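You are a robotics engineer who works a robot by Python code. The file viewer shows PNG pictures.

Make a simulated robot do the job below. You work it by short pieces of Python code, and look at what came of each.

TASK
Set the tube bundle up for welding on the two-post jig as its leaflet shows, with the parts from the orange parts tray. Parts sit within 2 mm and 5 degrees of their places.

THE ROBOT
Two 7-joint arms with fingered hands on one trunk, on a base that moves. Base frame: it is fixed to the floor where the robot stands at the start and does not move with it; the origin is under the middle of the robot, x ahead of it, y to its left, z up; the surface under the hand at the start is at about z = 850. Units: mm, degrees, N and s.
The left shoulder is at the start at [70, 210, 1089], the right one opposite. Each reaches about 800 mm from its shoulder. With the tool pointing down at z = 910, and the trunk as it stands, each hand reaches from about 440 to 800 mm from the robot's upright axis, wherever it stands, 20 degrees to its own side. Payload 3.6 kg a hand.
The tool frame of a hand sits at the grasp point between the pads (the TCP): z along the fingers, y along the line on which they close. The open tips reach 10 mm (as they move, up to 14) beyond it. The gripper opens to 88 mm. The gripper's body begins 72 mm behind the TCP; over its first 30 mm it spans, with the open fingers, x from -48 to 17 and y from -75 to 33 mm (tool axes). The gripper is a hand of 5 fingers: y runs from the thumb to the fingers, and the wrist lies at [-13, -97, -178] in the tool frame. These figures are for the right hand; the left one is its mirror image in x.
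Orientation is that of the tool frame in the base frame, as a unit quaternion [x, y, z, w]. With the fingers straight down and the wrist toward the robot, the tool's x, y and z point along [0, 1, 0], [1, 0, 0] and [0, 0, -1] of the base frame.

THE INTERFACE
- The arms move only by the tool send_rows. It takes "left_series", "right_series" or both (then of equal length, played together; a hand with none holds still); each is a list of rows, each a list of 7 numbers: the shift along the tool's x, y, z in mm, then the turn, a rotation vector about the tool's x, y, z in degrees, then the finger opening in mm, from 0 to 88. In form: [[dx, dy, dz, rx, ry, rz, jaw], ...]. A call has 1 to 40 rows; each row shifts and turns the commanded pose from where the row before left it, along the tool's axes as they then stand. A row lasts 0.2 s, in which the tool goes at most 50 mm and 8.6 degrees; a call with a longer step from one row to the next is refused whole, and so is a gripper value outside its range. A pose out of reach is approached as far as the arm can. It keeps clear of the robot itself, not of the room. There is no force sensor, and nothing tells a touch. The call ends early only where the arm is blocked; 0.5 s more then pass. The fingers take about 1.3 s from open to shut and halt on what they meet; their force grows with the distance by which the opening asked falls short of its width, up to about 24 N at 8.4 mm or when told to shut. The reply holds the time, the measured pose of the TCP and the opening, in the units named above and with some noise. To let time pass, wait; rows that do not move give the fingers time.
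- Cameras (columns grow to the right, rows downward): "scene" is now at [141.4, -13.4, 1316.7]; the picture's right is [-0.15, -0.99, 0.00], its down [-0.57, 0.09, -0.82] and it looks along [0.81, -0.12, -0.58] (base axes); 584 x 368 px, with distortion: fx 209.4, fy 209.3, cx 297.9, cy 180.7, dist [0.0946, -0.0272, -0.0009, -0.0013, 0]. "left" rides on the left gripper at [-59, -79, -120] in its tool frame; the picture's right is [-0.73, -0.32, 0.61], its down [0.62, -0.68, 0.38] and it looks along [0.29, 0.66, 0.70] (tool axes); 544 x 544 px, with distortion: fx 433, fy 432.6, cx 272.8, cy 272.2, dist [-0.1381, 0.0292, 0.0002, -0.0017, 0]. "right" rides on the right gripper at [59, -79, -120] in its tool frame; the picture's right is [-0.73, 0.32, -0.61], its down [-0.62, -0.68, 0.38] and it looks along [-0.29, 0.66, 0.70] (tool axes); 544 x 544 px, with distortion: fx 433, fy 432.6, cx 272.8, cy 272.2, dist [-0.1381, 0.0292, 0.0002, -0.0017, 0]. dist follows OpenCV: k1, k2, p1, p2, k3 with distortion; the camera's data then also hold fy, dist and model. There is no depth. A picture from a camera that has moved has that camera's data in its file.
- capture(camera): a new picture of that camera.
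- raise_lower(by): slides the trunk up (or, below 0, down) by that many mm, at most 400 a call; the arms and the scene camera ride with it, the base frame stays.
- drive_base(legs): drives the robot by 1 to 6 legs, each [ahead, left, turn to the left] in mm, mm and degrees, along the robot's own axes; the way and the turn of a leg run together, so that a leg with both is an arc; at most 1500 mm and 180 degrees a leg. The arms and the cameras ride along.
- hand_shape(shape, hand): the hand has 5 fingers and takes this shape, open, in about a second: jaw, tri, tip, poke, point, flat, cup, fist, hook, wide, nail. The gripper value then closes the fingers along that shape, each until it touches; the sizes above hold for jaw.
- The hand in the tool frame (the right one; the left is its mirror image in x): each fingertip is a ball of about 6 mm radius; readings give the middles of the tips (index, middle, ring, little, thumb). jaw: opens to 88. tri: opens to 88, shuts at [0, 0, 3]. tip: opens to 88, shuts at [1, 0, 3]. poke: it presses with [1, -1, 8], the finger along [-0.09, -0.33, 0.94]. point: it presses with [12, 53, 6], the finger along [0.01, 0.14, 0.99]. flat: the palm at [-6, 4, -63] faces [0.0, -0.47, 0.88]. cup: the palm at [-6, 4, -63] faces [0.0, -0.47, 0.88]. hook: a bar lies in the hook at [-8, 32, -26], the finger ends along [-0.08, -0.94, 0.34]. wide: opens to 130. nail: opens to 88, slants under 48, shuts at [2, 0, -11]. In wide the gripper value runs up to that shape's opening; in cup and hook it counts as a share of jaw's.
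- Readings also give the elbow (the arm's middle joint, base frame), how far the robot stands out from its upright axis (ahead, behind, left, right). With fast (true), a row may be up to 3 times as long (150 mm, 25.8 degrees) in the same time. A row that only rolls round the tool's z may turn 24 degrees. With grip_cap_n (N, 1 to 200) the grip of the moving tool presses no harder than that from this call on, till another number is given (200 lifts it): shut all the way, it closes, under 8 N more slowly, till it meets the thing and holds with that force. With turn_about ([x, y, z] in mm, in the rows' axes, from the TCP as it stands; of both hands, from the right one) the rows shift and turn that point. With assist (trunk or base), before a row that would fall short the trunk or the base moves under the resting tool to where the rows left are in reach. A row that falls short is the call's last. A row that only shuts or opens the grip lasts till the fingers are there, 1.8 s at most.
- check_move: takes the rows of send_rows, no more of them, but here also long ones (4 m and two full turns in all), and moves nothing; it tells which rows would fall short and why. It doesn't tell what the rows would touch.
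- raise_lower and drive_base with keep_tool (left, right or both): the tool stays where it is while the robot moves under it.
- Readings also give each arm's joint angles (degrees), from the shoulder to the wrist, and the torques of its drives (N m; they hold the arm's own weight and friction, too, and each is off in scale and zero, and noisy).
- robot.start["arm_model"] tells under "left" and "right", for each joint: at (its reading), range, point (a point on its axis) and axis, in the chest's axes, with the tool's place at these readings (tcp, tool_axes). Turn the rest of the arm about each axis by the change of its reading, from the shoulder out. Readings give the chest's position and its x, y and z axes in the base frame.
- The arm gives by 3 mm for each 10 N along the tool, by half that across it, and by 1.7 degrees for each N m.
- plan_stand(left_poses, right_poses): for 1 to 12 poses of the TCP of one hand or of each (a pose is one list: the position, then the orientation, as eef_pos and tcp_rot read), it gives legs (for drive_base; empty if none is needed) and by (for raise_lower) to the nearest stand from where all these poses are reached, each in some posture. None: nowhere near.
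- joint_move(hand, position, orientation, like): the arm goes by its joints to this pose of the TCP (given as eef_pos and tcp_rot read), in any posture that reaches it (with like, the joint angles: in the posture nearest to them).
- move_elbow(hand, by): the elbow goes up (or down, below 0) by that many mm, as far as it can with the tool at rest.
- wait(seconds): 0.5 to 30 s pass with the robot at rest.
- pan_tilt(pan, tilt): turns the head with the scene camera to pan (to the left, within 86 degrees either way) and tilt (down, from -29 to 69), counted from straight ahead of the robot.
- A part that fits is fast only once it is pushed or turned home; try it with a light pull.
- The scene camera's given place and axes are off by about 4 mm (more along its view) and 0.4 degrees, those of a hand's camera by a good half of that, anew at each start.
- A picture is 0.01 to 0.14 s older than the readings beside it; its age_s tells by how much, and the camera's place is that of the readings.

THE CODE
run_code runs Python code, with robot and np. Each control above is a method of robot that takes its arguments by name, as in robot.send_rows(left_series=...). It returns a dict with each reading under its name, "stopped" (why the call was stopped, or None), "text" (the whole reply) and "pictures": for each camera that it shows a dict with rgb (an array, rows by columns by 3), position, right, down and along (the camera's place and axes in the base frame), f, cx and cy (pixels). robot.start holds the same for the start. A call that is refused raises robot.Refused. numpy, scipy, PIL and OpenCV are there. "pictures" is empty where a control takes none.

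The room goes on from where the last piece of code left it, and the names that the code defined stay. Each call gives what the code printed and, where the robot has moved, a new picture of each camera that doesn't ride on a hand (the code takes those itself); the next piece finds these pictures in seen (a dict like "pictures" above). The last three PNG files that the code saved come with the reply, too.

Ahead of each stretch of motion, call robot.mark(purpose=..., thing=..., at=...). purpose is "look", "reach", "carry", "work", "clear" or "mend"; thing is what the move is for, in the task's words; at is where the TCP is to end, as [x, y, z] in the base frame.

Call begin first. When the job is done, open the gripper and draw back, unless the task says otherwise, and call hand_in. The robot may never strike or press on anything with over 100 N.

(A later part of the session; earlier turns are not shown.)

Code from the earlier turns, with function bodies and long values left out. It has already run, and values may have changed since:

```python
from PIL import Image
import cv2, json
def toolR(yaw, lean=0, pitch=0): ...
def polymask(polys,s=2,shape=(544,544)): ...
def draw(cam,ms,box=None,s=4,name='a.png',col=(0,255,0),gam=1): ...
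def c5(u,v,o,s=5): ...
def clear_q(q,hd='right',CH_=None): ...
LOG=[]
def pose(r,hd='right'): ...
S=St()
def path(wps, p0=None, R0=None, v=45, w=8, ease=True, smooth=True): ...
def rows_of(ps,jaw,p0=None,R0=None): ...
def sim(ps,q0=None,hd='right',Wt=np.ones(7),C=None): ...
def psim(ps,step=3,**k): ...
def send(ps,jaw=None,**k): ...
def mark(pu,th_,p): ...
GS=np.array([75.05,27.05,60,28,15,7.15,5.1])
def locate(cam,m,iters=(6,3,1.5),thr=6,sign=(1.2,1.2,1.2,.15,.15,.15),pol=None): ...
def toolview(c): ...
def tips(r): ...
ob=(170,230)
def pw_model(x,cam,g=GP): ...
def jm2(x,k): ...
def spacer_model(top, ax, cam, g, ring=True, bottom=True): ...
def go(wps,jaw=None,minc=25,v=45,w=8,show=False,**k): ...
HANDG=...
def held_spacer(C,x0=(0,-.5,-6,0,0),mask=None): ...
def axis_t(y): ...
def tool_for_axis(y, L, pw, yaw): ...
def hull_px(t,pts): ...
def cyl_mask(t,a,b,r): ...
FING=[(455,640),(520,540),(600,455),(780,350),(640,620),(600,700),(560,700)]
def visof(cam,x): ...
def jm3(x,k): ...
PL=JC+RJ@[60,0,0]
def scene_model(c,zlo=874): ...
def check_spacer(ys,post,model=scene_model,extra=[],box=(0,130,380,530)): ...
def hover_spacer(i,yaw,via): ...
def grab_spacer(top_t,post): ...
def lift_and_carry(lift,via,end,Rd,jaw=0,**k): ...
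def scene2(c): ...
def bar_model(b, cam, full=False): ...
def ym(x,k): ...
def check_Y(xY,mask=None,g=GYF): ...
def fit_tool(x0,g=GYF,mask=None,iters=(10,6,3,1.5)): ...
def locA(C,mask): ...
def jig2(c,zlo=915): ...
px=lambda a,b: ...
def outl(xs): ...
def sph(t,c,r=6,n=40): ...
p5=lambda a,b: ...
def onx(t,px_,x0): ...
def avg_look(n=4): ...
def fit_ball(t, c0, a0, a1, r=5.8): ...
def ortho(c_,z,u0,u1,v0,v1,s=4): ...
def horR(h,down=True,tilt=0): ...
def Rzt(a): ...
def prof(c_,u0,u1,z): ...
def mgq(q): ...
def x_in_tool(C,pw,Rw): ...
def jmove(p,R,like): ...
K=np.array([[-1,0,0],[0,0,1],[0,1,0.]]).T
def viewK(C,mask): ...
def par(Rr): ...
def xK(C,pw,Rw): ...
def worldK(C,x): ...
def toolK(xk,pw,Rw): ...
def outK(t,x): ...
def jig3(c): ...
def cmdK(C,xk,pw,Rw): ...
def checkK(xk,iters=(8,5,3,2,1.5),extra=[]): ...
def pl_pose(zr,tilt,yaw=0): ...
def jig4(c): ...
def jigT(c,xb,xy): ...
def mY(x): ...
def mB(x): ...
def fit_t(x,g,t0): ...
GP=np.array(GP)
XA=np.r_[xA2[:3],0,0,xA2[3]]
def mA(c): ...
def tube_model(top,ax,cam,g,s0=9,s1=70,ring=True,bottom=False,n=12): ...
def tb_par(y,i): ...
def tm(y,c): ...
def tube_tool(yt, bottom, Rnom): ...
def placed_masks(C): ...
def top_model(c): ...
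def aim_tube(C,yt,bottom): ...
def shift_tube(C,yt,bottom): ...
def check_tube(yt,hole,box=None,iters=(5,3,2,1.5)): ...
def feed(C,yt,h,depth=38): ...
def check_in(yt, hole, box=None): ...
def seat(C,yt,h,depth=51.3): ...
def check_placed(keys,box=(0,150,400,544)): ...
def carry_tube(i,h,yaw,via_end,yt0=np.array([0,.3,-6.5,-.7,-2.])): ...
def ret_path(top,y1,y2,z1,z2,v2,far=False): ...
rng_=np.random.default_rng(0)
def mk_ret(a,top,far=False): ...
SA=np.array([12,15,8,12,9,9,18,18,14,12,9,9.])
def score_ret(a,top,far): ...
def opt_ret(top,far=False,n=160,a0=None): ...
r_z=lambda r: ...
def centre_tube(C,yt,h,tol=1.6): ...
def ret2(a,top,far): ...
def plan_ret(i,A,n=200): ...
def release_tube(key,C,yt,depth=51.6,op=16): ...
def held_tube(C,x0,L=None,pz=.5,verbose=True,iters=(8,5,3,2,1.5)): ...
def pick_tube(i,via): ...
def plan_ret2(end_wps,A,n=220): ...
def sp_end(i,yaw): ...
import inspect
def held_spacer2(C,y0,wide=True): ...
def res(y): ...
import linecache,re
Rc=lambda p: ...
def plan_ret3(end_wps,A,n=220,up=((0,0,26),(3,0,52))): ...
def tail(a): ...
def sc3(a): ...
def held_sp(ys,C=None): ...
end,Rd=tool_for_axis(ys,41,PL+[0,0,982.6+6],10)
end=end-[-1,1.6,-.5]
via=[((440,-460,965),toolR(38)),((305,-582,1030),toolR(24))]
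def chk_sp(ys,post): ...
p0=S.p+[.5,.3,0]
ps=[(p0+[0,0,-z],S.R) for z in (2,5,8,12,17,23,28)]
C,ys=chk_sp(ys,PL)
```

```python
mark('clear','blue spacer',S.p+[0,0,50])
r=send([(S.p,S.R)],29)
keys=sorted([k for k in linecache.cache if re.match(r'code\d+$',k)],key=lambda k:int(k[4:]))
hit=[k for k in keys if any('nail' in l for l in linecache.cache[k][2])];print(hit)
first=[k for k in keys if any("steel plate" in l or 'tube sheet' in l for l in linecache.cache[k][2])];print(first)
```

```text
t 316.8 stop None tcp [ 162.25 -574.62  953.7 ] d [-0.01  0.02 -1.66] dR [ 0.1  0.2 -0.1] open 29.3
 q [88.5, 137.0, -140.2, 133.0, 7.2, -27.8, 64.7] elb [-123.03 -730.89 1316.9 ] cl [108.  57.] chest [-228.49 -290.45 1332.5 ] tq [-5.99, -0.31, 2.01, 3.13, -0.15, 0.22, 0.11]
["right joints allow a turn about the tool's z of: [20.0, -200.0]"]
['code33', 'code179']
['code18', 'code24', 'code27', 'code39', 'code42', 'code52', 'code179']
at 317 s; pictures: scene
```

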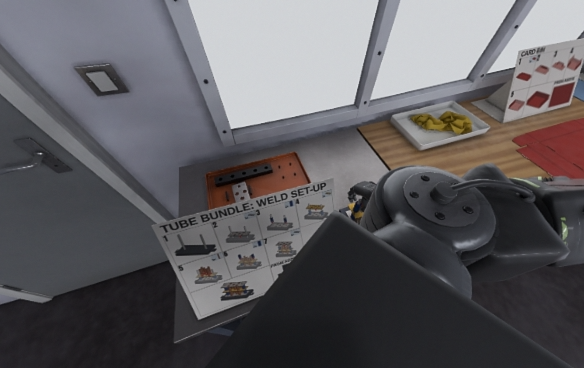

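```python
for j,(p_,R_,r_) in enumerate(LOG[:45]):
    pm,Rm=pose(r_)
    print(j,r_['t'],r_.get('right_shape'),'cmd',np.round(p_,1),'dz',round(pm[2]-p_[2],1),'open',r_['right_opening'],'tips',[r_['right_fingertips'][a] for a in (0,1,4)],'z',np.round(R_[:,2],2),'y',np.round(R_[:,1],2))
```

```text
0 18.5 tri cmd [ 360. -225. 1120.] dz 1.5 open 61.8 tips [[7.0, 36.9, 4.3], [-7.2, 37.7, 3.2], [-0.1, -38.6, 1.8]] z [ 0.  0. -1.] y [-0.02  1.    0.  ]
1 20.3 tri cmd [ 364.5 -214.9  892.3] dz 0.8 open 59.3 tips [[6.7, 35.3, 3.6], [-7.8, 36.5, 3.1], [0.1, -35.6, 1.4]] z [ 0.  0. -1.] y [-0.02  1.    0.  ]
2 21.7 tri cmd [ 365.9 -213.9  861.6] dz 2.4 open 59.0 tips [[6.7, 35.3, 3.6], [-6.8, 36.0, 3.7], [0.1, -35.6, 1.4]] z [ 0.  0. -1.] y [-0.03  1.    0.  ]
3 22.3 tri cmd [ 365.9 -213.9  860.6] dz 2.4 open 58.6 tips [[6.7, 35.3, 3.6], [-7.3, 34.2, 2.9], [0.1, -35.6, 1.4]] z [ 0.  0. -1.] y [-0.03  1.    0.  ]
4 23.2 tri cmd [ 365.9 -213.9  860.6] dz 3.0 open 52.0 tips [[6.7, 30.5, 3.3], [-7.2, 29.2, 3.1], [0.0, -35.5, 1.8]] z [ 0.  0. -1.] y [-0.03  1.    0.  ]
5 24.8 tri cmd [ 365.9 -216.9  905.6] dz -0.1 open 9.9 tips [[7.9, 10.0, 4.5], [-7.2, 13.0, 4.4], [-0.4, -10.7, 3.0]] z [ 0.  0. -1.] y [-0.03  1.    0.  ]
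6 26.3 tri cmd [ 366.5 -215.2  880.4] dz 0.5 open 57.6 tips [[8.7, 35.0, 3.1], [-6.4, 35.0, 3.4], [-0.6, -36.0, 2.6]] z [-0.    0.02 -1.  ] y [-0.03  1.    0.02]
7 27.4 tri cmd [ 365.4 -216.1  863.6] dz -0.6 open 57.8 tips [[8.7, 35.0, 3.1], [-6.4, 35.0, 3.4], [-0.6, -36.0, 2.6]] z [-0.    0.02 -1.  ] y [-0.03  1.    0.02]
8 28.7 tri cmd [ 365.4 -216.1  863.6] dz -0.6 open 50.8 tips [[7.6, 31.1, 2.9], [-7.1, 31.5, 3.4], [0.1, -32.1, 3.3]] z [-0.    0.02 -1.  ] y [-0.03  1.    0.02]
9 29.7 tri cmd [ 365.4 -218.1  860.6] dz 4.1 open 50.4 tips [[7.6, 31.1, 2.9], [-7.1, 31.5, 3.4], [-0.1, -31.3, 3.1]] z [-0.    0.02 -1.  ] y [-0.03  1.    0.02]
10 30.8 tri cmd [ 365.4 -218.1  860.6] dz 5.6 open 36.1 tips [[6.8, 24.9, 3.0], [-8.2, 28.5, 2.5], [0.3, -23.8, 2.4]] z [-0.    0.02 -1.  ] y [-0.03  1.    0.02]
11 32.3 tri cmd [ 365.4 -216.6  868.6] dz 0.2 open 58.6 tips [[7.9, 35.3, 3.2], [-7.1, 35.3, 3.1], [0.1, -35.4, 2.1]] z [ 0.   -0.02 -1.  ] y [-0.03  1.   -0.02]
12 33.2 tri cmd [ 365.4 -217.1  862.1] dz 2.5 open 58.4 tips [[7.9, 35.3, 3.2], [-7.1, 35.3, 3.1], [0.1, -35.4, 2.1]] z [ 0.   -0.02 -1.  ] y [-0.03  1.   -0.02]
13 34.5 tri cmd [ 365.4 -217.1  862.1] dz 2.8 open 50.4 tips [[8.5, 30.2, 3.0], [-7.1, 30.0, 3.3], [-0.4, -32.8, 2.0]] z [ 0.   -0.02 -1.  ] y [-0.03  1.   -0.02]
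14 35.4 tri cmd [ 365.4 -219.6  857.1] dz 7.1 open 50.6 tips [[7.9, 30.6, 3.1], [-7.1, 30.0, 3.3], [-0.4, -32.8, 2.0]] z [ 0.   -0.02 -1.  ] y [-0.03  1.   -0.02]
15 36.5 tri cmd [ 365.4 -219.6  858.1] dz 6.3 open 48.9 tips [[6.1, 30.7, 3.3], [-6.9, 29.8, 3.0], [0.2, -32.6, 1.8]] z [-0.  0. -1.] y [-0.03  1.    0.  ]
16 39.1 tri cmd [ 365.4 -217.1  870.1] dz 0.8 open 27.9 tips [[6.8, 16.5, 2.0], [-6.6, 18.2, 2.1], [1.3, -12.9, 1.1]] z [-0.  0. -1.] y [-0.03  1.    0.  ]
17 41.2 tri cmd [ 365.4 -216.1  896.1] dz 0.9 open 37.3 tips [[6.9, 25.8, 2.8], [-7.0, 25.5, 3.7], [0.4, -26.2, 3.0]] z [ 0.  0. -1.] y [-0.03  1.   -0.  ]
18 43.5 nail cmd [ 365.4 -216.1  896.1] dz 1.0 open 56.0 tips [[-0.5, 34.2, -5.8], [-6.8, -3.0, -39.4], [-0.2, -34.9, -6.9]] z [ 0.  0. -1.] y [-0.03  1.   -0.  ]
19 44.6 nail cmd [ 365.4 -216.1  896.1] dz 0.9 open 48.3 tips [[-0.5, 30.3, -10.9], [-6.8, -3.0, -39.4], [0.8, -29.6, -11.3]] z [ 0.  0. -1.] y [-0.03  1.   -0.  ]
20 46.1 nail cmd [ 368.3 -218.6  852. ] dz 2.2 open 54.5 tips [[-0.3, 32.7, -7.4], [-6.8, -3.0, -39.4], [-0.2, -33.8, -7.9]] z [ 0.  0. -1.] y [-0.06  1.    0.  ]
21 46.7 nail cmd [ 368.3 -219.3  850. ] dz 3.7 open 54.3 tips [[-0.3, 32.7, -7.4], [-6.8, -3.0, -39.4], [-0.2, -33.8, -7.9]] z [ 0.  0. -1.] y [-0.06  1.    0.  ]
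22 47.6 nail cmd [ 368.3 -219.3  848.5] dz 3.1 open 49.8 tips [[0.2, 29.6, -10.6], [-7.0, -3.2, -42.6], [-0.6, -30.4, -9.7]] z [ 0.  0. -1.] y [-0.06  1.    0.  ]
23 49.5 nail cmd [ 368.3 -217.8  861.5] dz 0.9 open 26.2 tips [[1.8, 16.2, -10.9], [-7.0, -3.0, -40.3], [0.8, -20.5, -12.8]] z [ 0.  0. -1.] y [-0.06  1.    0.  ]
24 52.8 nail cmd [ 303.2 -375.2  914.4] dz 1.1 open 65.6 tips [[-0.7, 38.9, -0.1], [-7.0, -3.0, -40.3], [0.4, -39.5, -0.7]] z [ 0.  0. -1.] y [-1.   -0.06  0.  ]
25 55.4 tri cmd [ 300.9 -380.2  887.2] dz -0.2 open 59.7 tips [[6.7, 35.3, 3.9], [-8.0, 35.1, 3.5], [-0.2, -35.6, 3.0]] z [ 0. -0. -1.] y [-1.   -0.06  0.  ]
26 56.7 tri cmd [ 301.1 -379.4  869.8] dz 3.8 open 58.9 tips [[7.7, 35.1, 4.3], [-7.6, 33.0, 2.8], [-0.2, -35.6, 3.0]] z [ 0. -0. -1.] y [-1.   -0.06  0.  ]
27 57.7 tri cmd [ 304.6 -379.   869.8] dz 1.8 open 61.2 tips [[7.9, 36.5, 3.5], [-6.6, 37.5, 3.2], [-0.2, -35.6, 3.0]] z [ 0. -0. -1.] y [-1.   -0.06  0.  ]
28 59.4 tri cmd [ 304.6 -379.   869.8] dz 0.0 open 49.5 tips [[7.1, 33.0, 4.1], [-7.2, 33.4, 2.7], [1.8, -28.0, 3.2]] z [ 0. -0. -1.] y [-1.   -0.06  0.  ]
29 60.8 tri cmd [ 307.6 -379.   894.8] dz 0.3 open 49.5 tips [[7.1, 33.0, 4.1], [-7.2, 33.4, 2.7], [1.8, -28.0, 3.2]] z [ 0. -0. -1.] y [-1.   -0.06  0.  ]
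30 66.2 tri cmd [ 270. -630. 1025.] dz 0.6 open 49.5 tips [[7.1, 33.0, 4.1], [-7.2, 33.4, 2.7], [1.8, -28.0, 3.2]] z [ 0.  0. -1.] y [0.5  0.87 0.  ]
31 68.8 tri cmd [ 194. -636. 1018.] dz 1.9 open 49.5 tips [[7.1, 33.0, 4.1], [-7.2, 33.4, 2.7], [1.8, -28.0, 3.2]] z [ 0.  0. -1.] y [ 1. -0.  0.]
32 70.1 tri cmd [ 161.9 -638.   989.3] dz 0.7 open 49.5 tips [[7.1, 33.0, 4.1], [-7.2, 33.4, 2.7], [1.8, -28.0, 3.2]] z [-0.01 -0.07 -1.  ] y [ 1.    0.03 -0.01]
33 71.7 tri cmd [ 161.3 -637.5  972.3] dz 0.3 open 49.5 tips [[6.9, 33.8, 3.8], [-7.2, 33.4, 2.7], [1.8, -28.0, 3.2]] z [-0.01 -0.07 -1.  ] y [ 1.    0.03 -0.01]
34 73.8 tri cmd [ 161.3 -637.5  875.6] dz 2.2 open 49.4 tips [[6.9, 33.8, 3.8], [-7.2, 33.4, 2.7], [1.8, -28.0, 3.2]] z [-0.01 -0.07 -1.  ] y [ 1.    0.03 -0.01]
35 74.2 tri cmd [ 161.3 -637.5  873.6] dz 3.9 open 49.3 tips [[6.9, 33.8, 3.8], [-7.2, 33.4, 2.7], [1.8, -28.0, 3.2]] z [-0.01 -0.07 -1.  ] y [ 1.    0.03 -0.01]
36 75.9 tri cmd [ 161.3 -637.5  873.6] dz 2.9 open 72.2 tips [[7.3, 41.8, 5.6], [-7.0, 38.9, 3.0], [0.1, -39.7, 2.7]] z [-0.01 -0.07 -1.  ] y [ 1.    0.03 -0.01]
37 78.2 tri cmd [ 175. -637. 1003.] dz -0.9 open 41.2 tips [[7.6, 26.9, 4.6], [-7.0, 27.1, 3.2], [0.1, -27.4, 1.7]] z [ 0. -0. -1.] y [0.99 0.14 0.  ]
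38 80.6 tri cmd [ 422.3 -441.5  919. ] dz -0.2 open 39.8 tips [[6.2, 25.8, 4.5], [-6.8, 26.1, 3.0], [0.1, -27.3, 3.6]] z [ 0.  0. -1.] y [0.64 0.77 0.  ]
39 82.0 tri cmd [ 422.8 -442.9  889.1] dz 0.3 open 33.5 tips [[7.3, 23.0, 4.0], [-7.0, 22.9, 3.4], [-0.5, -22.2, 2.7]] z [ 0.  0. -1.] y [0.64 0.77 0.  ]
40 83.5 tri cmd [ 422.8 -442.9  889.1] dz 0.0 open 11.4 tips [[8.1, 9.8, 4.4], [-6.5, 10.3, 2.1], [-0.1, -15.7, 2.9]] z [ 0.  0. -1.] y [0.64 0.77 0.  ]
41 84.8 tri cmd [ 417.8 -450.9  939.1] dz -1.0 open 11.2 tips [[8.1, 9.8, 4.4], [-7.0, 8.6, 2.8], [0.2, -14.7, 3.9]] z [ 0.  0. -1.] y [0.64 0.77 0.  ]
42 87.7 tri cmd [ 166.6 -694.8 1025.2] dz 0.6 open 11.1 tips [[6.8, 10.4, 3.6], [-8.4, 8.6, 2.7], [0.2, -14.7, 3.9]] z [-0.02  0.03 -1.  ] y [0.64 0.77 0.01]
43 89.7 tri cmd [ 166.4 -696.9  996.7] dz 1.3 open 10.0 tips [[7.8, 10.8, 4.4], [-7.1, 8.5, 3.1], [0.2, -14.7, 3.9]] z [-0.03  0.05 -1.  ] y [0.64 0.77 0.02]
44 91.3 tri cmd [ 167.1 -696.7  928.1] dz 0.7 open 11.7 tips [[7.8, 10.8, 4.4], [-8.5, 9.4, 2.5], [0.2, -14.7, 3.9]] z [-0.03  0.05 -1.  ] y [0.64 0.77 0.02]
at 317 s; pictures: none, as the robot has not moved
```

```python
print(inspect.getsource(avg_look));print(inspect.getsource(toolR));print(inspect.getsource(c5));print(GP,GS)
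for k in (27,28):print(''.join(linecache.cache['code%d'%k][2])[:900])
ims=[robot.capture(camera='left')['pictures']['left']['rgb'].astype(float) for _ in range(6)]
L=np.mean(ims,0);L=(255*(L/255)**.7).astype('u1')
Image.fromarray(cv2.resize(L,None,fx=2,fy=2,interpolation=cv2.INTER_CUBIC)).save('a.png')
C=avg_look();t=toolview(C)
def onx(t,u,v,x):
    d=t.ray(u,v);return t.pos+d*(x-t.pos[0])/d[0]
on=(150,170)
print('56: tip',onx(t,*c5(438,322,on,3),0),'DIP pin',onx(t,*c5(462,232,on,3),6.5),'PIP pin',onx(t,*c5(565,122,on,3),8),'thumb tip',onx(t,*c5(242,795,on,3),0),'thumb IP pin',onx(t,*c5(212,897,on,3),8.5))
print('48: tip',onx(t,*c5(1320-870,330,on,3),0),'DIP pin',onx(t,*c5(1343-870,228,on,3),6.5),'PIP pin',onx(t,*c5(1445-870,120,on,3),8),'thumb tip',onx(t,*c5(1148-870,752,on,3),0),'thumb IP pin',onx(t,*c5(1094-870,885,on,3),8.5))
ob=(170,230)
print('tri58: tip',onx(t,*c5(385,188,ob,4),7),'DIP pin',onx(t,*c5(430,60,ob,4),13.5),'thumb IP pin',onx(t,*c5(200,822,ob,4),8.5))
_=draw(t,[np.array(tips(S.r))],(170,220,400,470),5,'b.png',gam=.6)
```

```text
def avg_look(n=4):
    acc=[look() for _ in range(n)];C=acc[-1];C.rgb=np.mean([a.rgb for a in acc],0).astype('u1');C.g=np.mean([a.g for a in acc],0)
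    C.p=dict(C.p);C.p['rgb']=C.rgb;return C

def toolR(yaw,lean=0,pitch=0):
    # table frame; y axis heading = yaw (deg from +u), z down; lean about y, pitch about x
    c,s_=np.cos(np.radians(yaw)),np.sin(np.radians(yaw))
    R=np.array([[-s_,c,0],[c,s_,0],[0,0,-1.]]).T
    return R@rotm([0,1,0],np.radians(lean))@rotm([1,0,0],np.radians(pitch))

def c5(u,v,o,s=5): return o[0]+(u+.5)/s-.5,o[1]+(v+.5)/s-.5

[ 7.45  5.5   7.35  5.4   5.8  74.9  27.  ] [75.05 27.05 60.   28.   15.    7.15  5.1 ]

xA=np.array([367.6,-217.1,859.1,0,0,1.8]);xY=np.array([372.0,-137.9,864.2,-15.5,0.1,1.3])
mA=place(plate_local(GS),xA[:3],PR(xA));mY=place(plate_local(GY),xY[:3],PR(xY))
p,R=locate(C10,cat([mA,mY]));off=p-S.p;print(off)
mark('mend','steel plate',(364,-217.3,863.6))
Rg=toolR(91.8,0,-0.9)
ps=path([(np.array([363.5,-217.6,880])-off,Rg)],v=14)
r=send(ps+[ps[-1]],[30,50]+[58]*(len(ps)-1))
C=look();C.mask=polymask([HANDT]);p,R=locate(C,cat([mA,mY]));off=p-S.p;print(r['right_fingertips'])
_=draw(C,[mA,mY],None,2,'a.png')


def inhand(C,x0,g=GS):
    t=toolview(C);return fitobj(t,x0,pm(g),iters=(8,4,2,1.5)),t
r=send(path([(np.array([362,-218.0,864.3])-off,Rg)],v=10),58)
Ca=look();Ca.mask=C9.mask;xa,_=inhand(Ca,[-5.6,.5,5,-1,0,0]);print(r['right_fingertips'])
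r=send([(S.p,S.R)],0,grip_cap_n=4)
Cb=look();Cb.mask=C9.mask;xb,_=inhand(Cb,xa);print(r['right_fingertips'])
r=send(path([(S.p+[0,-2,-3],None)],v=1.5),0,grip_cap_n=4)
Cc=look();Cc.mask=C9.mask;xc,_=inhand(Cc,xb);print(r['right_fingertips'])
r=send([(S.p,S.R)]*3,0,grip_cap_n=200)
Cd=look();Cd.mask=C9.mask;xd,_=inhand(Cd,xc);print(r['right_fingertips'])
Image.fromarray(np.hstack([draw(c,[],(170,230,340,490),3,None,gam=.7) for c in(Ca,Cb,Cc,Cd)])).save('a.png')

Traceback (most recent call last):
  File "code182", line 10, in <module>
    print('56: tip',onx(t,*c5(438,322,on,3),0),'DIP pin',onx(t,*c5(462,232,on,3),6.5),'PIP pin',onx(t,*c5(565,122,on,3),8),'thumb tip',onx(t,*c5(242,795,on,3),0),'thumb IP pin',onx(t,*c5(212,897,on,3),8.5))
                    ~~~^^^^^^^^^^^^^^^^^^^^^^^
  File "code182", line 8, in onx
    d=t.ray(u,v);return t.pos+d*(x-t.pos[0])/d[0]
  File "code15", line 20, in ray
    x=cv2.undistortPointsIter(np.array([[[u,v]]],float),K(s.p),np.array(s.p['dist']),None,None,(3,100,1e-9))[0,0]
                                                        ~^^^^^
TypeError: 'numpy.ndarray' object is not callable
at 317 s; pictures: a.png
```

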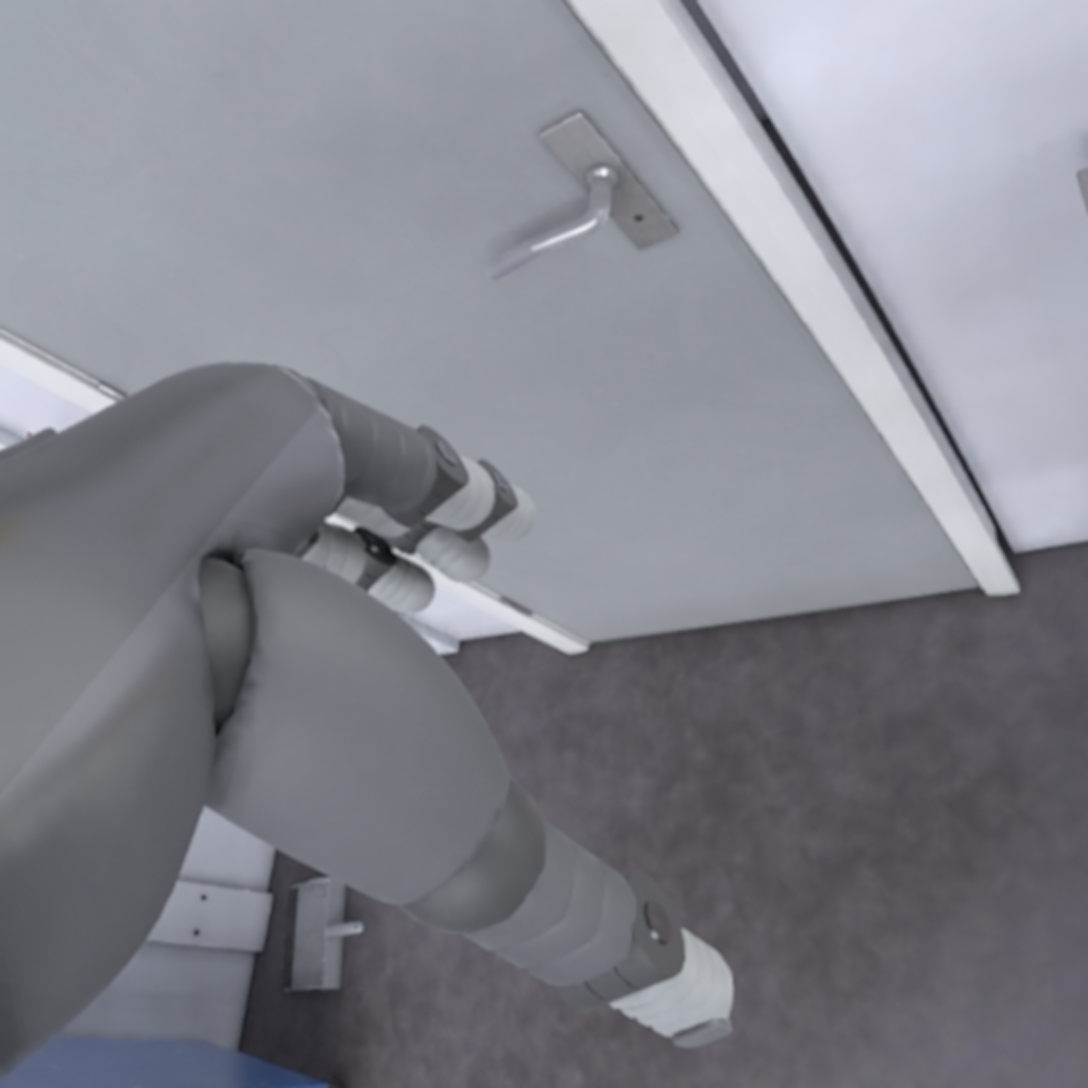

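```python
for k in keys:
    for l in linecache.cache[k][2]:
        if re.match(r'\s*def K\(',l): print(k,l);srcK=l
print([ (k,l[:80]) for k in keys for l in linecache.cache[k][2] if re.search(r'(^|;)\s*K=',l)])
Karr=K;exec(srcK)
on=(150,170)
print('56: tip',onx(t,*c5(438,322,on,3),0),'DIP pin',onx(t,*c5(462,232,on,3),6.5),'PIP pin',onx(t,*c5(565,122,on,3),8),'thumb tip',onx(t,*c5(242,795,on,3),0),'thumb IP pin',onx(t,*c5(212,897,on,3),8.5))
print('48: tip',onx(t,*c5(1320-870,330,on,3),0),'DIP pin',onx(t,*c5(1343-870,228,on,3),6.5),'PIP pin',onx(t,*c5(1445-870,120,on,3),8),'thumb tip',onx(t,*c5(1148-870,752,on,3),0),'thumb IP pin',onx(t,*c5(1094-870,885,on,3),8.5))
ob=(170,230)
print('tri58: tip',onx(t,*c5(385,188,ob,4),7),'DIP pin',onx(t,*c5(430,60,ob,4),13.5),'thumb IP pin',onx(t,*c5(200,822,ob,4),8.5))
_=draw(t,[np.array(tips(S.r))],(170,220,400,470),5,'b.png',gam=.6)
# left hand, mirrored into the right hand's picture
Lm=L[:,::-1].copy();tl=toolview(C);tl.rgb=Lm
tp=np.array(S.r['left_fingertips'])*[-1,1,1];print(tp)
_=draw(tl,[tp],(150,400,290,540),8,'a.png')
_=draw(tl,[tp],(250,190,400,320),8,'c.png')
```

```text
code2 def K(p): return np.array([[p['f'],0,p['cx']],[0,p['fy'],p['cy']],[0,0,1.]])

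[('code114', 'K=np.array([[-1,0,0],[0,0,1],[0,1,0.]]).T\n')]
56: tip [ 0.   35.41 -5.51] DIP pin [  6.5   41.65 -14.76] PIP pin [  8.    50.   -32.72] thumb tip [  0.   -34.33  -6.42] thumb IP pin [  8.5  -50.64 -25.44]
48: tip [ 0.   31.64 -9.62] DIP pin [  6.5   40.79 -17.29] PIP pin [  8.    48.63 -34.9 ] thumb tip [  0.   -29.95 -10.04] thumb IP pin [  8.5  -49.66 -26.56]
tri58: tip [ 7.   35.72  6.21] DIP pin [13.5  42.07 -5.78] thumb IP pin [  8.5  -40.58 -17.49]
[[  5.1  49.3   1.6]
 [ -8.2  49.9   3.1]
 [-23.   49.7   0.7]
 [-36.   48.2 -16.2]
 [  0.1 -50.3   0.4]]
at 317 s; pictures: b.png, a.png, c.png
```

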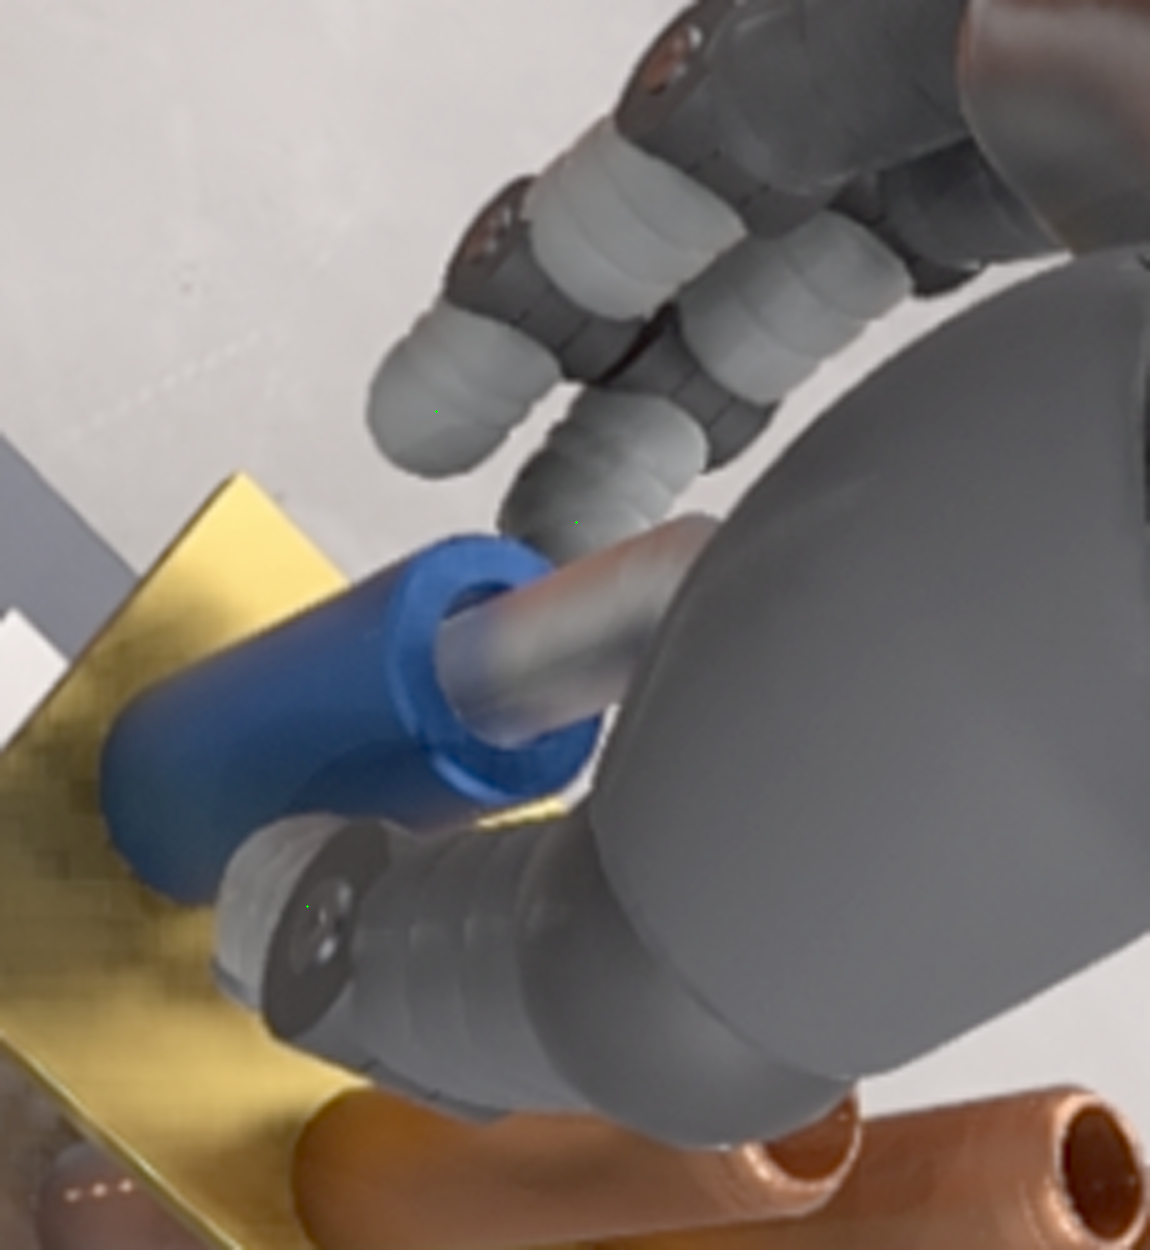

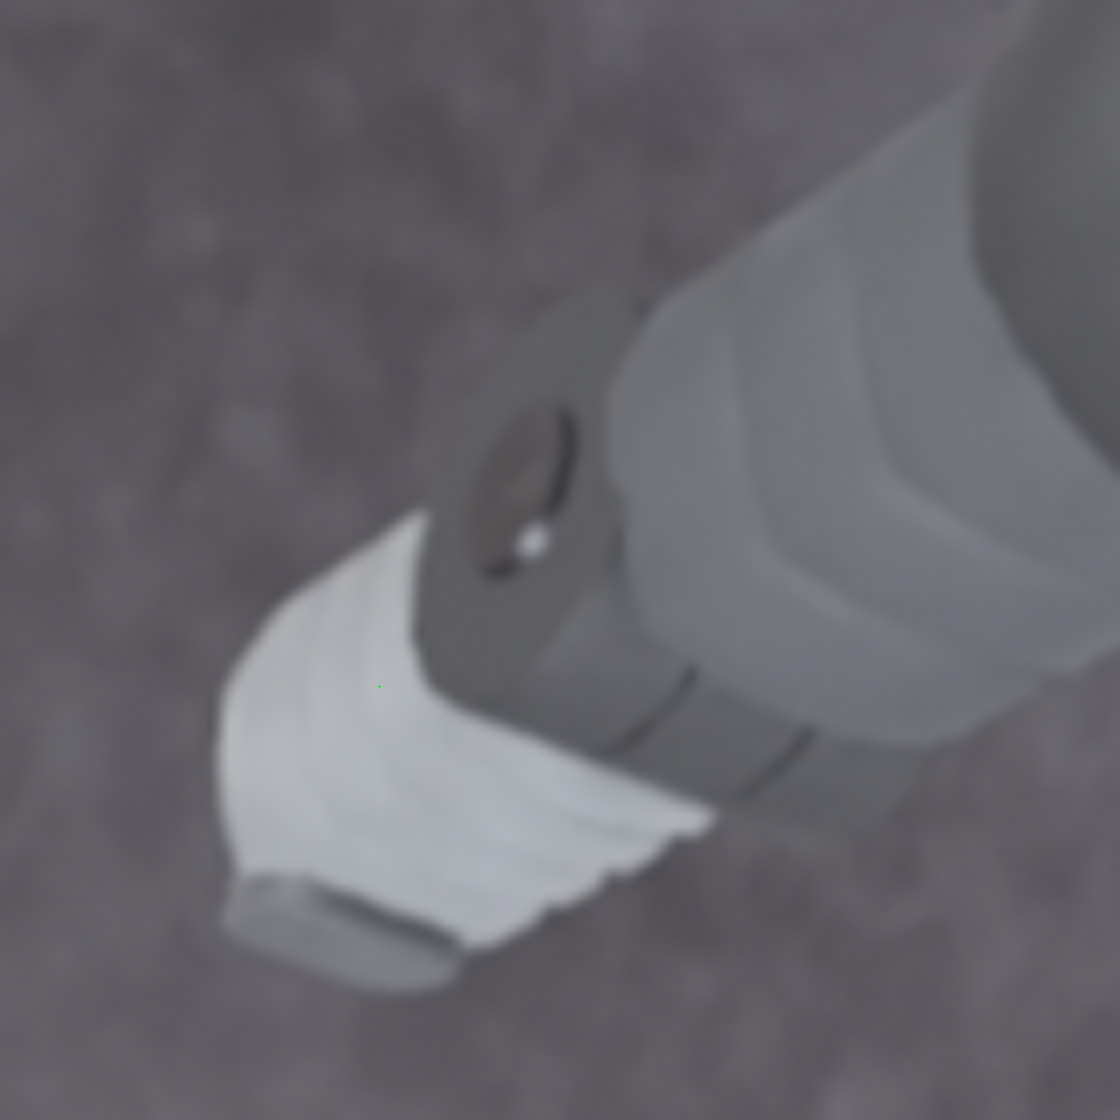

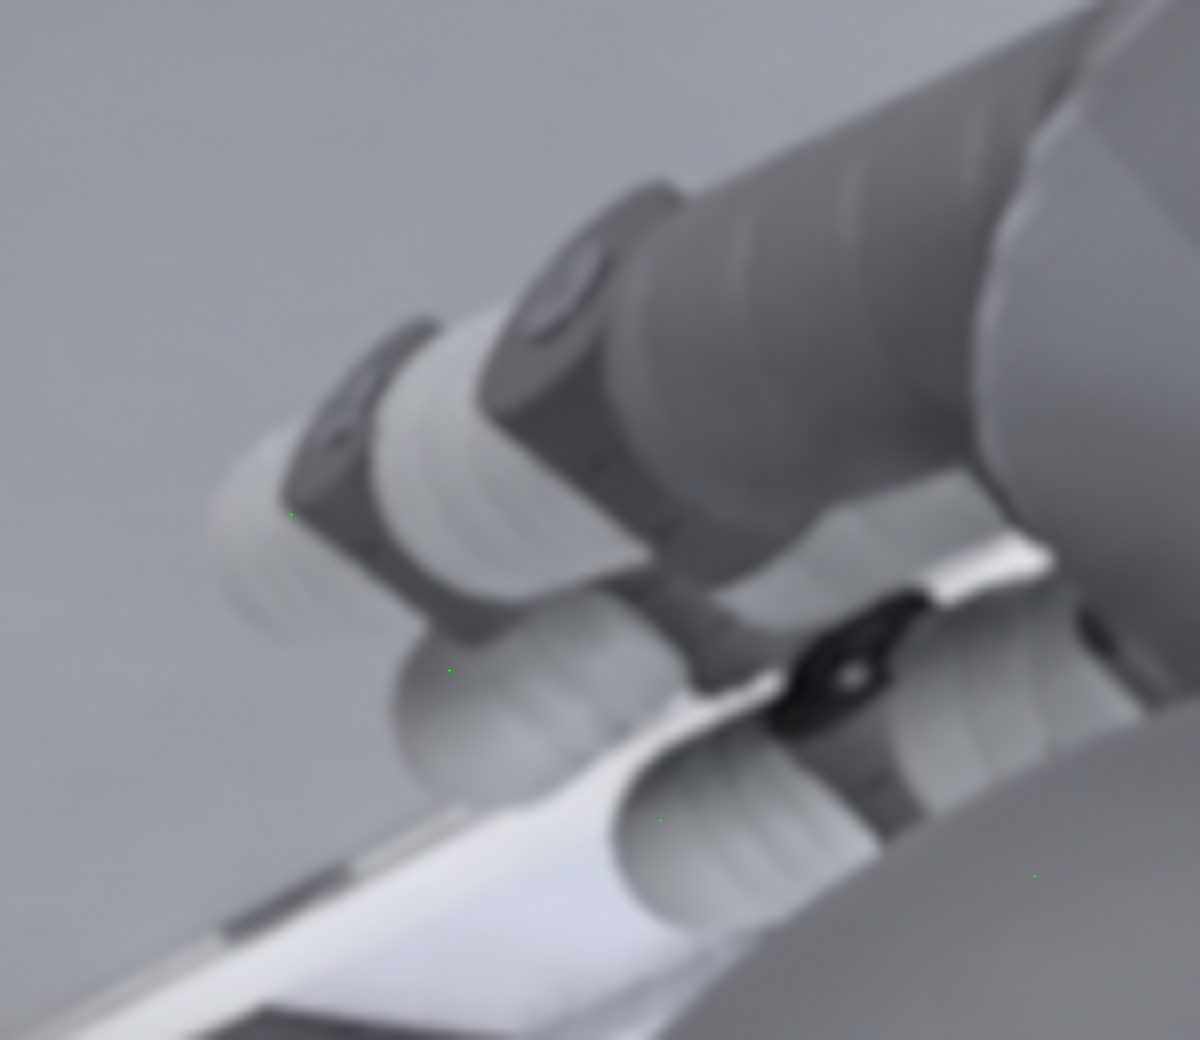

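```python
oa=(150,400);oc=(250,190);ob=(170,220)
dl=np.array([5,3.])
def L_(u,v,o,x): return onx(t,*(np.array(c5(u,v,o,8))-dl),x)
print('88 thumb IP',L_(520,490,oa,8.5),'nail far mid',L_(320,968,oa,0),'nail near mid',L_(370,905,oa,0),'nail corner+',L_(228,915,oa,4),'corner-',L_(430,985,oa,-4))
print('thumb silhouette dist',[np.round(np.linalg.norm(np.cross(np.array([0.1,-50.3,.4])-t.pos,(lambda d:d/np.linalg.norm(d))(t.ray(*(np.array(c5(u,v,oa,8))-dl))))),1) for u,v in[(218,760),(225,690),(290,600),(238,870),(228,915),(320,968),(400,992)]])
print('88 index DIP',L_(345,420,oc,11.6),'PIP',L_(565,290,oc,13))
print('29 thumb IP',onx(t,*c5(325,920,ob,5),8.5),'index DIP',onx(t,*c5(492,235,ob,5),13.5),'PIP',onx(t,*c5(672,62,ob,5),15),tips(S.r))
print('thumb sil',[np.round(np.linalg.norm(np.cross(np.array(tips(S.r)[2])-t.pos,(lambda d:d/np.linalg.norm(d))(t.ray(*c5(u,v,ob,5))))),1) for u,v in[(217,920),(240,850),(290,818),(215,965),(240,995)]])
print('index sil',[np.round(np.linalg.norm(np.cross(np.array(tips(S.r)[0])-t.pos,(lambda d:d/np.linalg.norm(d))(t.ray(*c5(u,v,ob,5))))),1) for u,v in[(367,410),(385,455),(430,477),(480,462),(395,355)]])
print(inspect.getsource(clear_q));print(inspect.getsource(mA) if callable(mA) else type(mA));print(XA)
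```

```text
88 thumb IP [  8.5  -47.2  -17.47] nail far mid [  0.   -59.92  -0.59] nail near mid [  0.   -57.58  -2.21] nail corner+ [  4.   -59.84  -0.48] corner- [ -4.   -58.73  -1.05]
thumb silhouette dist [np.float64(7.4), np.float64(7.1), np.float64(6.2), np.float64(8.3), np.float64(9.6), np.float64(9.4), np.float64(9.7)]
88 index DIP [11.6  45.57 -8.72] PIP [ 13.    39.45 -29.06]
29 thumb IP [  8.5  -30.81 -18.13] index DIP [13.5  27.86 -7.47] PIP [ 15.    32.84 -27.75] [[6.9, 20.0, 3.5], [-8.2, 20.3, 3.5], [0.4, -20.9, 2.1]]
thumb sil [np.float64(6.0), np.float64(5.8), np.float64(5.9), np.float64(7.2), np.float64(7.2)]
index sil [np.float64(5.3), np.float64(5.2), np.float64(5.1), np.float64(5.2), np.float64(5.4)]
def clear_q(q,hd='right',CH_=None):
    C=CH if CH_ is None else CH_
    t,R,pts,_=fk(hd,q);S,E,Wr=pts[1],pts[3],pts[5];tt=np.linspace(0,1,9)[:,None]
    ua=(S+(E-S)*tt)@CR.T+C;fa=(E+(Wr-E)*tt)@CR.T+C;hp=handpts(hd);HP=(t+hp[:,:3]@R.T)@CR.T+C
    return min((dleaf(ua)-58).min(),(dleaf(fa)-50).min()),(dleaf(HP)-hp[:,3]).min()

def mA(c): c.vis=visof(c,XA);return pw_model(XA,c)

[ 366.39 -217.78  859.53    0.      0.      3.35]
at 317 s; pictures: none, as the robot has not moved
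```

```python
p1=[(S.p+[0,0,18],S.R),(S.p+[0,0,49],S.R)]
RA=toolR(91.3,0,1.5)
print(RA)
hovA=np.array([361,-226,884.])+[2.5,1.5,-.5]
def tailA(a): return path([((a[0],a[1],a[2]),toolR(a[3],a[4],a[5])),((a[6],a[7],a[8]),toolR(a[9],a[10],a[11])),(hovA+[6,-40,30],toolR(86,0,1.5)),(hovA,RA)],*p1[-1],v=48)
A2=np.array([275,-572,1010,24,0,0,385,-420,965,58,0,0.])
ps=p1+tailA(A2);psim(ps,step=1)
print(robot.check_move(right_series=rows_of(ps,30))['text'][:200])
q=sim(ps)[-1][0]
psim(path([((363,-226,862),RA),((363,-226,868),toolR(91.3,0,-16)),((363,-166,872),toolR(91.3,0,0))],*ps[-1],v=15),q0=q)
```

```text
[[-1.   -0.02  0.  ]
 [-0.02  1.   -0.03]
 [ 0.   -0.03 -1.  ]]
0 [ 162. -575.  973.] [  84.  137. -135.  136.   10.  -28.   65.] err 0.0 cl [112.  57.] elb [-120. -735. 1332.]
1 [ 162. -575. 1004.] [  77.  138. -127.  140.   15.  -28.   65.] err 0.0 cl [124.  57.] elb [-122. -733. 1362.]
2 [ 185. -575. 1007.] [  75.  134. -123.  137.   19.  -26.   64.] err 0.0 cl [113.  58.] elb [ -94. -737. 1368.]
3 [ 232. -574. 1009.] [  67.  124. -113.  129.   27.  -20.   61.] err 0.0 cl [100.  40.] elb [ -40. -737. 1381.]
4 [ 277. -572. 1010.] [ 52. 116. -98. 120.  39. -12.  53.] err 0.0 cl [104.  36.] elb [  17. -724. 1397.]
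5 [ 312. -556. 1006.] [ 28. 111. -78. 113.  49.  -3.  45.] err 0.0 cl [107.  41.] elb [  69. -702. 1409.]
6 [ 343. -523.  996.] [ -6. 109. -47. 106.  51.   3.  45.] err 0.0 cl [105.  48.] elb [ 121. -670. 1411.]
7 [ 367. -485.  985.] [-33. 111. -22. 101.  48.   7.  50.] err 0.0 cl [107.  63.] elb [ 160. -638. 1403.]
8 [ 382. -443.  972.] [-51. 116.  -6.  96.  46.  11.  52.] err 0.0 cl [109.  82.] elb [ 190. -603. 1393.]
9 [ 385. -403.  960.] [-62. 122.   3.  92.  45.  14.  52.] err 0.0 cl [111.  92.] elb [ 211. -570. 1384.]
10 [ 381. -360.  948.] [-66. 135.  -1.  91.  67.  21.  35.] err 8.2 cl [117.  94.] elb [ 231. -515. 1392.]
11 [ 376. -316.  934.] [-66. 142.  -1.  93.  75.  22.  28.] err 31.3 cl [119.  89.] elb [ 237. -478. 1402.]
12 [ 371. -273.  918.] [-66. 147.   2.  95.  72.  19.  28.] err 53.5 cl [113.  74.] elb [ 238. -443. 1411.]
13 [ 365. -235.  893.] [-66. 147.   6.  97.  71.  15.  24.] err 86.0 cl [105.  64.] elb [ 238. -441. 1412.]
14 [ 364. -224.  884.] [-66. 147.   7.  98.  71.  14.  22.] err 97.2 cl [102.  61.] elb [ 238. -440. 1412.]
min clearance [100.  36.] max err 97.2
every row is in reach
right fingertips at the last pose, as now bent (base frame): [[682.0, 1.0, 880.0], [693.0, 11.0, 880.0], [719.0, 2.0, 931.0], [728.0, 7.0, 936.0], [715.0, -25.0, 882.0]]
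0 [ 363. -225.  877.] [-66. 147.   7.  98.  73.  14.  20.] err 102.8 cl [100.  60.] elb [ 238. -441. 1412.]
3 [ 363. -226.  867.] [-66. 147.   3.  99.  86.  25.   8.] err 119.1 cl [93. 58.] elb [ 238. -442. 1411.]
6 [ 363. -197.  871.] [-66. 147.   8.  99.  84.  18.  10.] err 119.4 cl [95. 55.] elb [ 238. -440. 1412.]
9 [ 363. -166.  872.] [-66. 147.  12.  99.  80.  13.  15.] err 129.1 cl [97. 52.] elb [ 238. -437. 1413.]
min clearance [93. 52.] max err 129.1
at 317 s; pictures: scene
```

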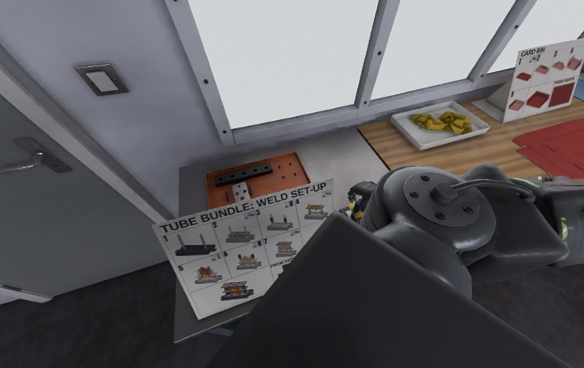

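```python
def scA(a):
    ps=p1+tailA(a);o=sim(ps);q1=[x[0][0] for x in o];mc=np.min([x[2] for x in o],0)
    mq=min(x[0][0] for x in o[3:] if x[0][1]>75)
    return min(mq,80)-max(0,50-mc[1])*2-max(0,70-mc[0])-min(max(x[1] for x in o),10)*5-1.5*(((a-A2)/SA)**2).sum()**.5-1.5*len(ps),mq,mc,o[-1][0],len(ps)
best=None
for a0 in (np.array([275,-585,1008,24,0,-15,400,-470,985,45,5,-9.]),np.array([270,-590,1008,35,0,-10,400,-460,975,60,0,-5.])):
    s=sc3;b=(scA(a0),a0)
    for k in range(220):
        a=b[1]+SA*rng_.normal(size=12)*.35*(rng_.random(12)<.6);a[2]=max(a[2],1005);s=scA(a)
        if s[0]>b[0][0]:b=(s,a)
    print(b[0],np.round(b[1]))
    if best is None or b[0][0]>best[0][0]:best=b
ps=p1+tailA(best[1]);psim(ps,step=1)
print(robot.check_move(right_series=rows_of(ps,30))['text'][:100])
q=sim(ps)[-1][0]
psim(path([((363,-226,862),RA),((363,-226,868),toolR(91.3,0,-16)),((363,-166,872),toolR(91.3,0,0))],*ps[-1],v=15),q0=q)
```

```text
(np.float64(49.785478643052656), np.float64(80.00847231576108), array([82.44, 56.18]), array([  79.76,   42.25, -130.6 ,   68.51,  -20.23,   23.55,   94.68]), 16) [ 289. -584. 1007.   28.   -5.  -20.  369. -459.  970.   58.    2.  -16.]
(np.float64(50.915191269494244), np.float64(80.67170681033484), array([90.32, 56.81]), array([  84.44,   38.56, -141.46,   68.51,   -0.1 ,   22.59,   81.12]), 16) [ 274. -569. 1008.   31.    0.  -21.  386. -440.  956.   61.    3.  -16.]
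0 [ 162. -575.  973.] [  84.  137. -135.  136.   10.  -28.   65.] err 0.0 cl [112.  57.] elb [-120. -735. 1332.]
1 [ 162. -575. 1004.] [  77.  138. -127.  140.   15.  -28.   65.] err 0.0 cl [124.  57.] elb [-122. -733. 1362.]
2 [ 178. -575. 1006.] [  78.  137. -127.  137.   14.  -24.   64.] err 0.0 cl [122.  58.] elb [-117. -735. 1359.]
3 [ 209. -574. 1007.] [  81.  135. -126.  132.   13.  -15.   62.] err 0.0 cl [119.  64.] elb [-106. -737. 1348.]
4 [ 240. -572. 1008.] [  85.  132. -127.  125.   11.   -6.   61.] err 0.0 cl [119.  60.] elb [ -92. -740. 1333.]
5 [ 270. -569. 1008.] [  90.  129. -130.  118.    9.    3.   59.] err 0.0 cl [123.  62.] elb [ -76. -740. 1314.]
6 [ 303. -557. 1003.] [  87.  119. -127.  110.   10.   10.   61.] err 0.0 cl [123.  64.] elb [ -21. -739. 1322.]
7 [ 338. -528.  991.] [  85.  107. -127.  102.   10.   14.   63.] err 0.0 cl [118.  65.] elb [  39. -725. 1321.]
8 [ 367. -493.  976.] [  86.   96. -129.   94.   11.   19.   64.] err 0.0 cl [115.  76.] elb [  92. -701. 1315.]
9 [ 385. -453.  960.] [  85.   86. -131.   86.   14.   24.   63.] err 0.0 cl [109.  93.] elb [ 139. -668. 1310.]
10 [ 385. -412.  949.] [  87.   78. -133.   85.    8.   23.   68.] err 0.0 cl [ 98. 101.] elb [ 166. -641. 1308.]
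11 [ 381. -366.  940.] [  90.   70. -138.   85.    2.   20.   74.] err 0.0 cl [ 90. 107.] elb [ 194. -606. 1312.]
12 [ 376. -319.  930.] [  93.   60. -142.   83.    0.   18.   79.] err 0.0 cl [ 98. 112.] elb [ 221. -560. 1318.]
13 [ 371. -274.  917.] [  93.   49. -146.   79.   -1.   19.   83.] err 0.0 cl [107. 118.] elb [ 240. -504. 1319.]
14 [ 365. -235.  893.] [  87.   41. -143.   71.   -0.   22.   82.] err 0.0 cl [ 99. 131.] elb [ 245. -463. 1296.]
15 [ 364. -224.  884.] [  84.   39. -141.   69.   -0.   23.   81.] err 0.0 cl [ 94. 136.] elb [ 244. -452. 1286.]
min clearance [90. 57.] max err 0.0
every row is in reach
right fingertips at the last pose, as now bent (base frame): [[682.0, 1.0, 880
0 [ 363. -225.  877.] [  83.   38. -141.   67.    0.   23.   80.] err 0.0 cl [ 90. 139.] elb [ 243. -450. 1280.]
3 [ 363. -226.  867.] [  68.   45. -121.   62.    6.   30.   63.] err 0.0 cl [ 56. 155.] elb [ 226. -489. 1233.]
6 [ 363. -197.  871.] [  76.   39. -130.   63.    3.   25.   74.] err 0.1 cl [ 74. 147.] elb [ 237. -453. 1252.]
9 [ 363. -166.  872.] [  80.   30. -138.   59.    2.   23.   83.] err 0.0 cl [ 80. 142.] elb [ 239. -407. 1263.]
min clearance [ 56. 139.] max err 0.1
at 317 s; pictures: scene
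```

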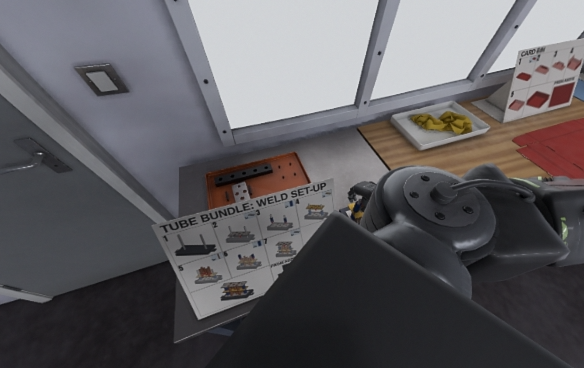

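```python
mark('reach','steel plate (top tube sheet)',(361,-234,861))
js=[29,29,29]+list(np.linspace(36,74,7))+[74]*(len(ps)-10)
r=send(ps,js,grip_cap_n=200);print(tips(r))
C=avg_look();t=toolview(C)
_=draw(t,[np.array(tips(S.r))],None,2,'a.png',gam=.7)
_=draw(t,[np.array(tips(S.r))],(230,190,360,310),8,'b.png',gam=.7)
```

```text
t 320.6 stop None tcp [ 364.15 -225.69  882.8 ] d [ 0.65 -1.19 -0.7 ] dR [ 0.2 -0.1 -0.1] open 74.4
 q [78.0, 43.3, -127.7, 69.0, -23.9, 23.2, 96.4] elb [ 236.44 -476.   1271.8 ] cl [ 86. 133.] chest [-227.14 -288.71 1338.6 ] tq [15.19, -0.04, 2.67, -0.29, 0.24, 0.06, -0.02]
["right joints allow a turn about the tool's z of: [30.0, -50.0]"]
[[7.0, 42.7, 4.1], [-6.1, 43.3, 2.8], [-0.7, -44.2, 2.8]]
at 321 s; pictures: scene, a.png, b.png
```

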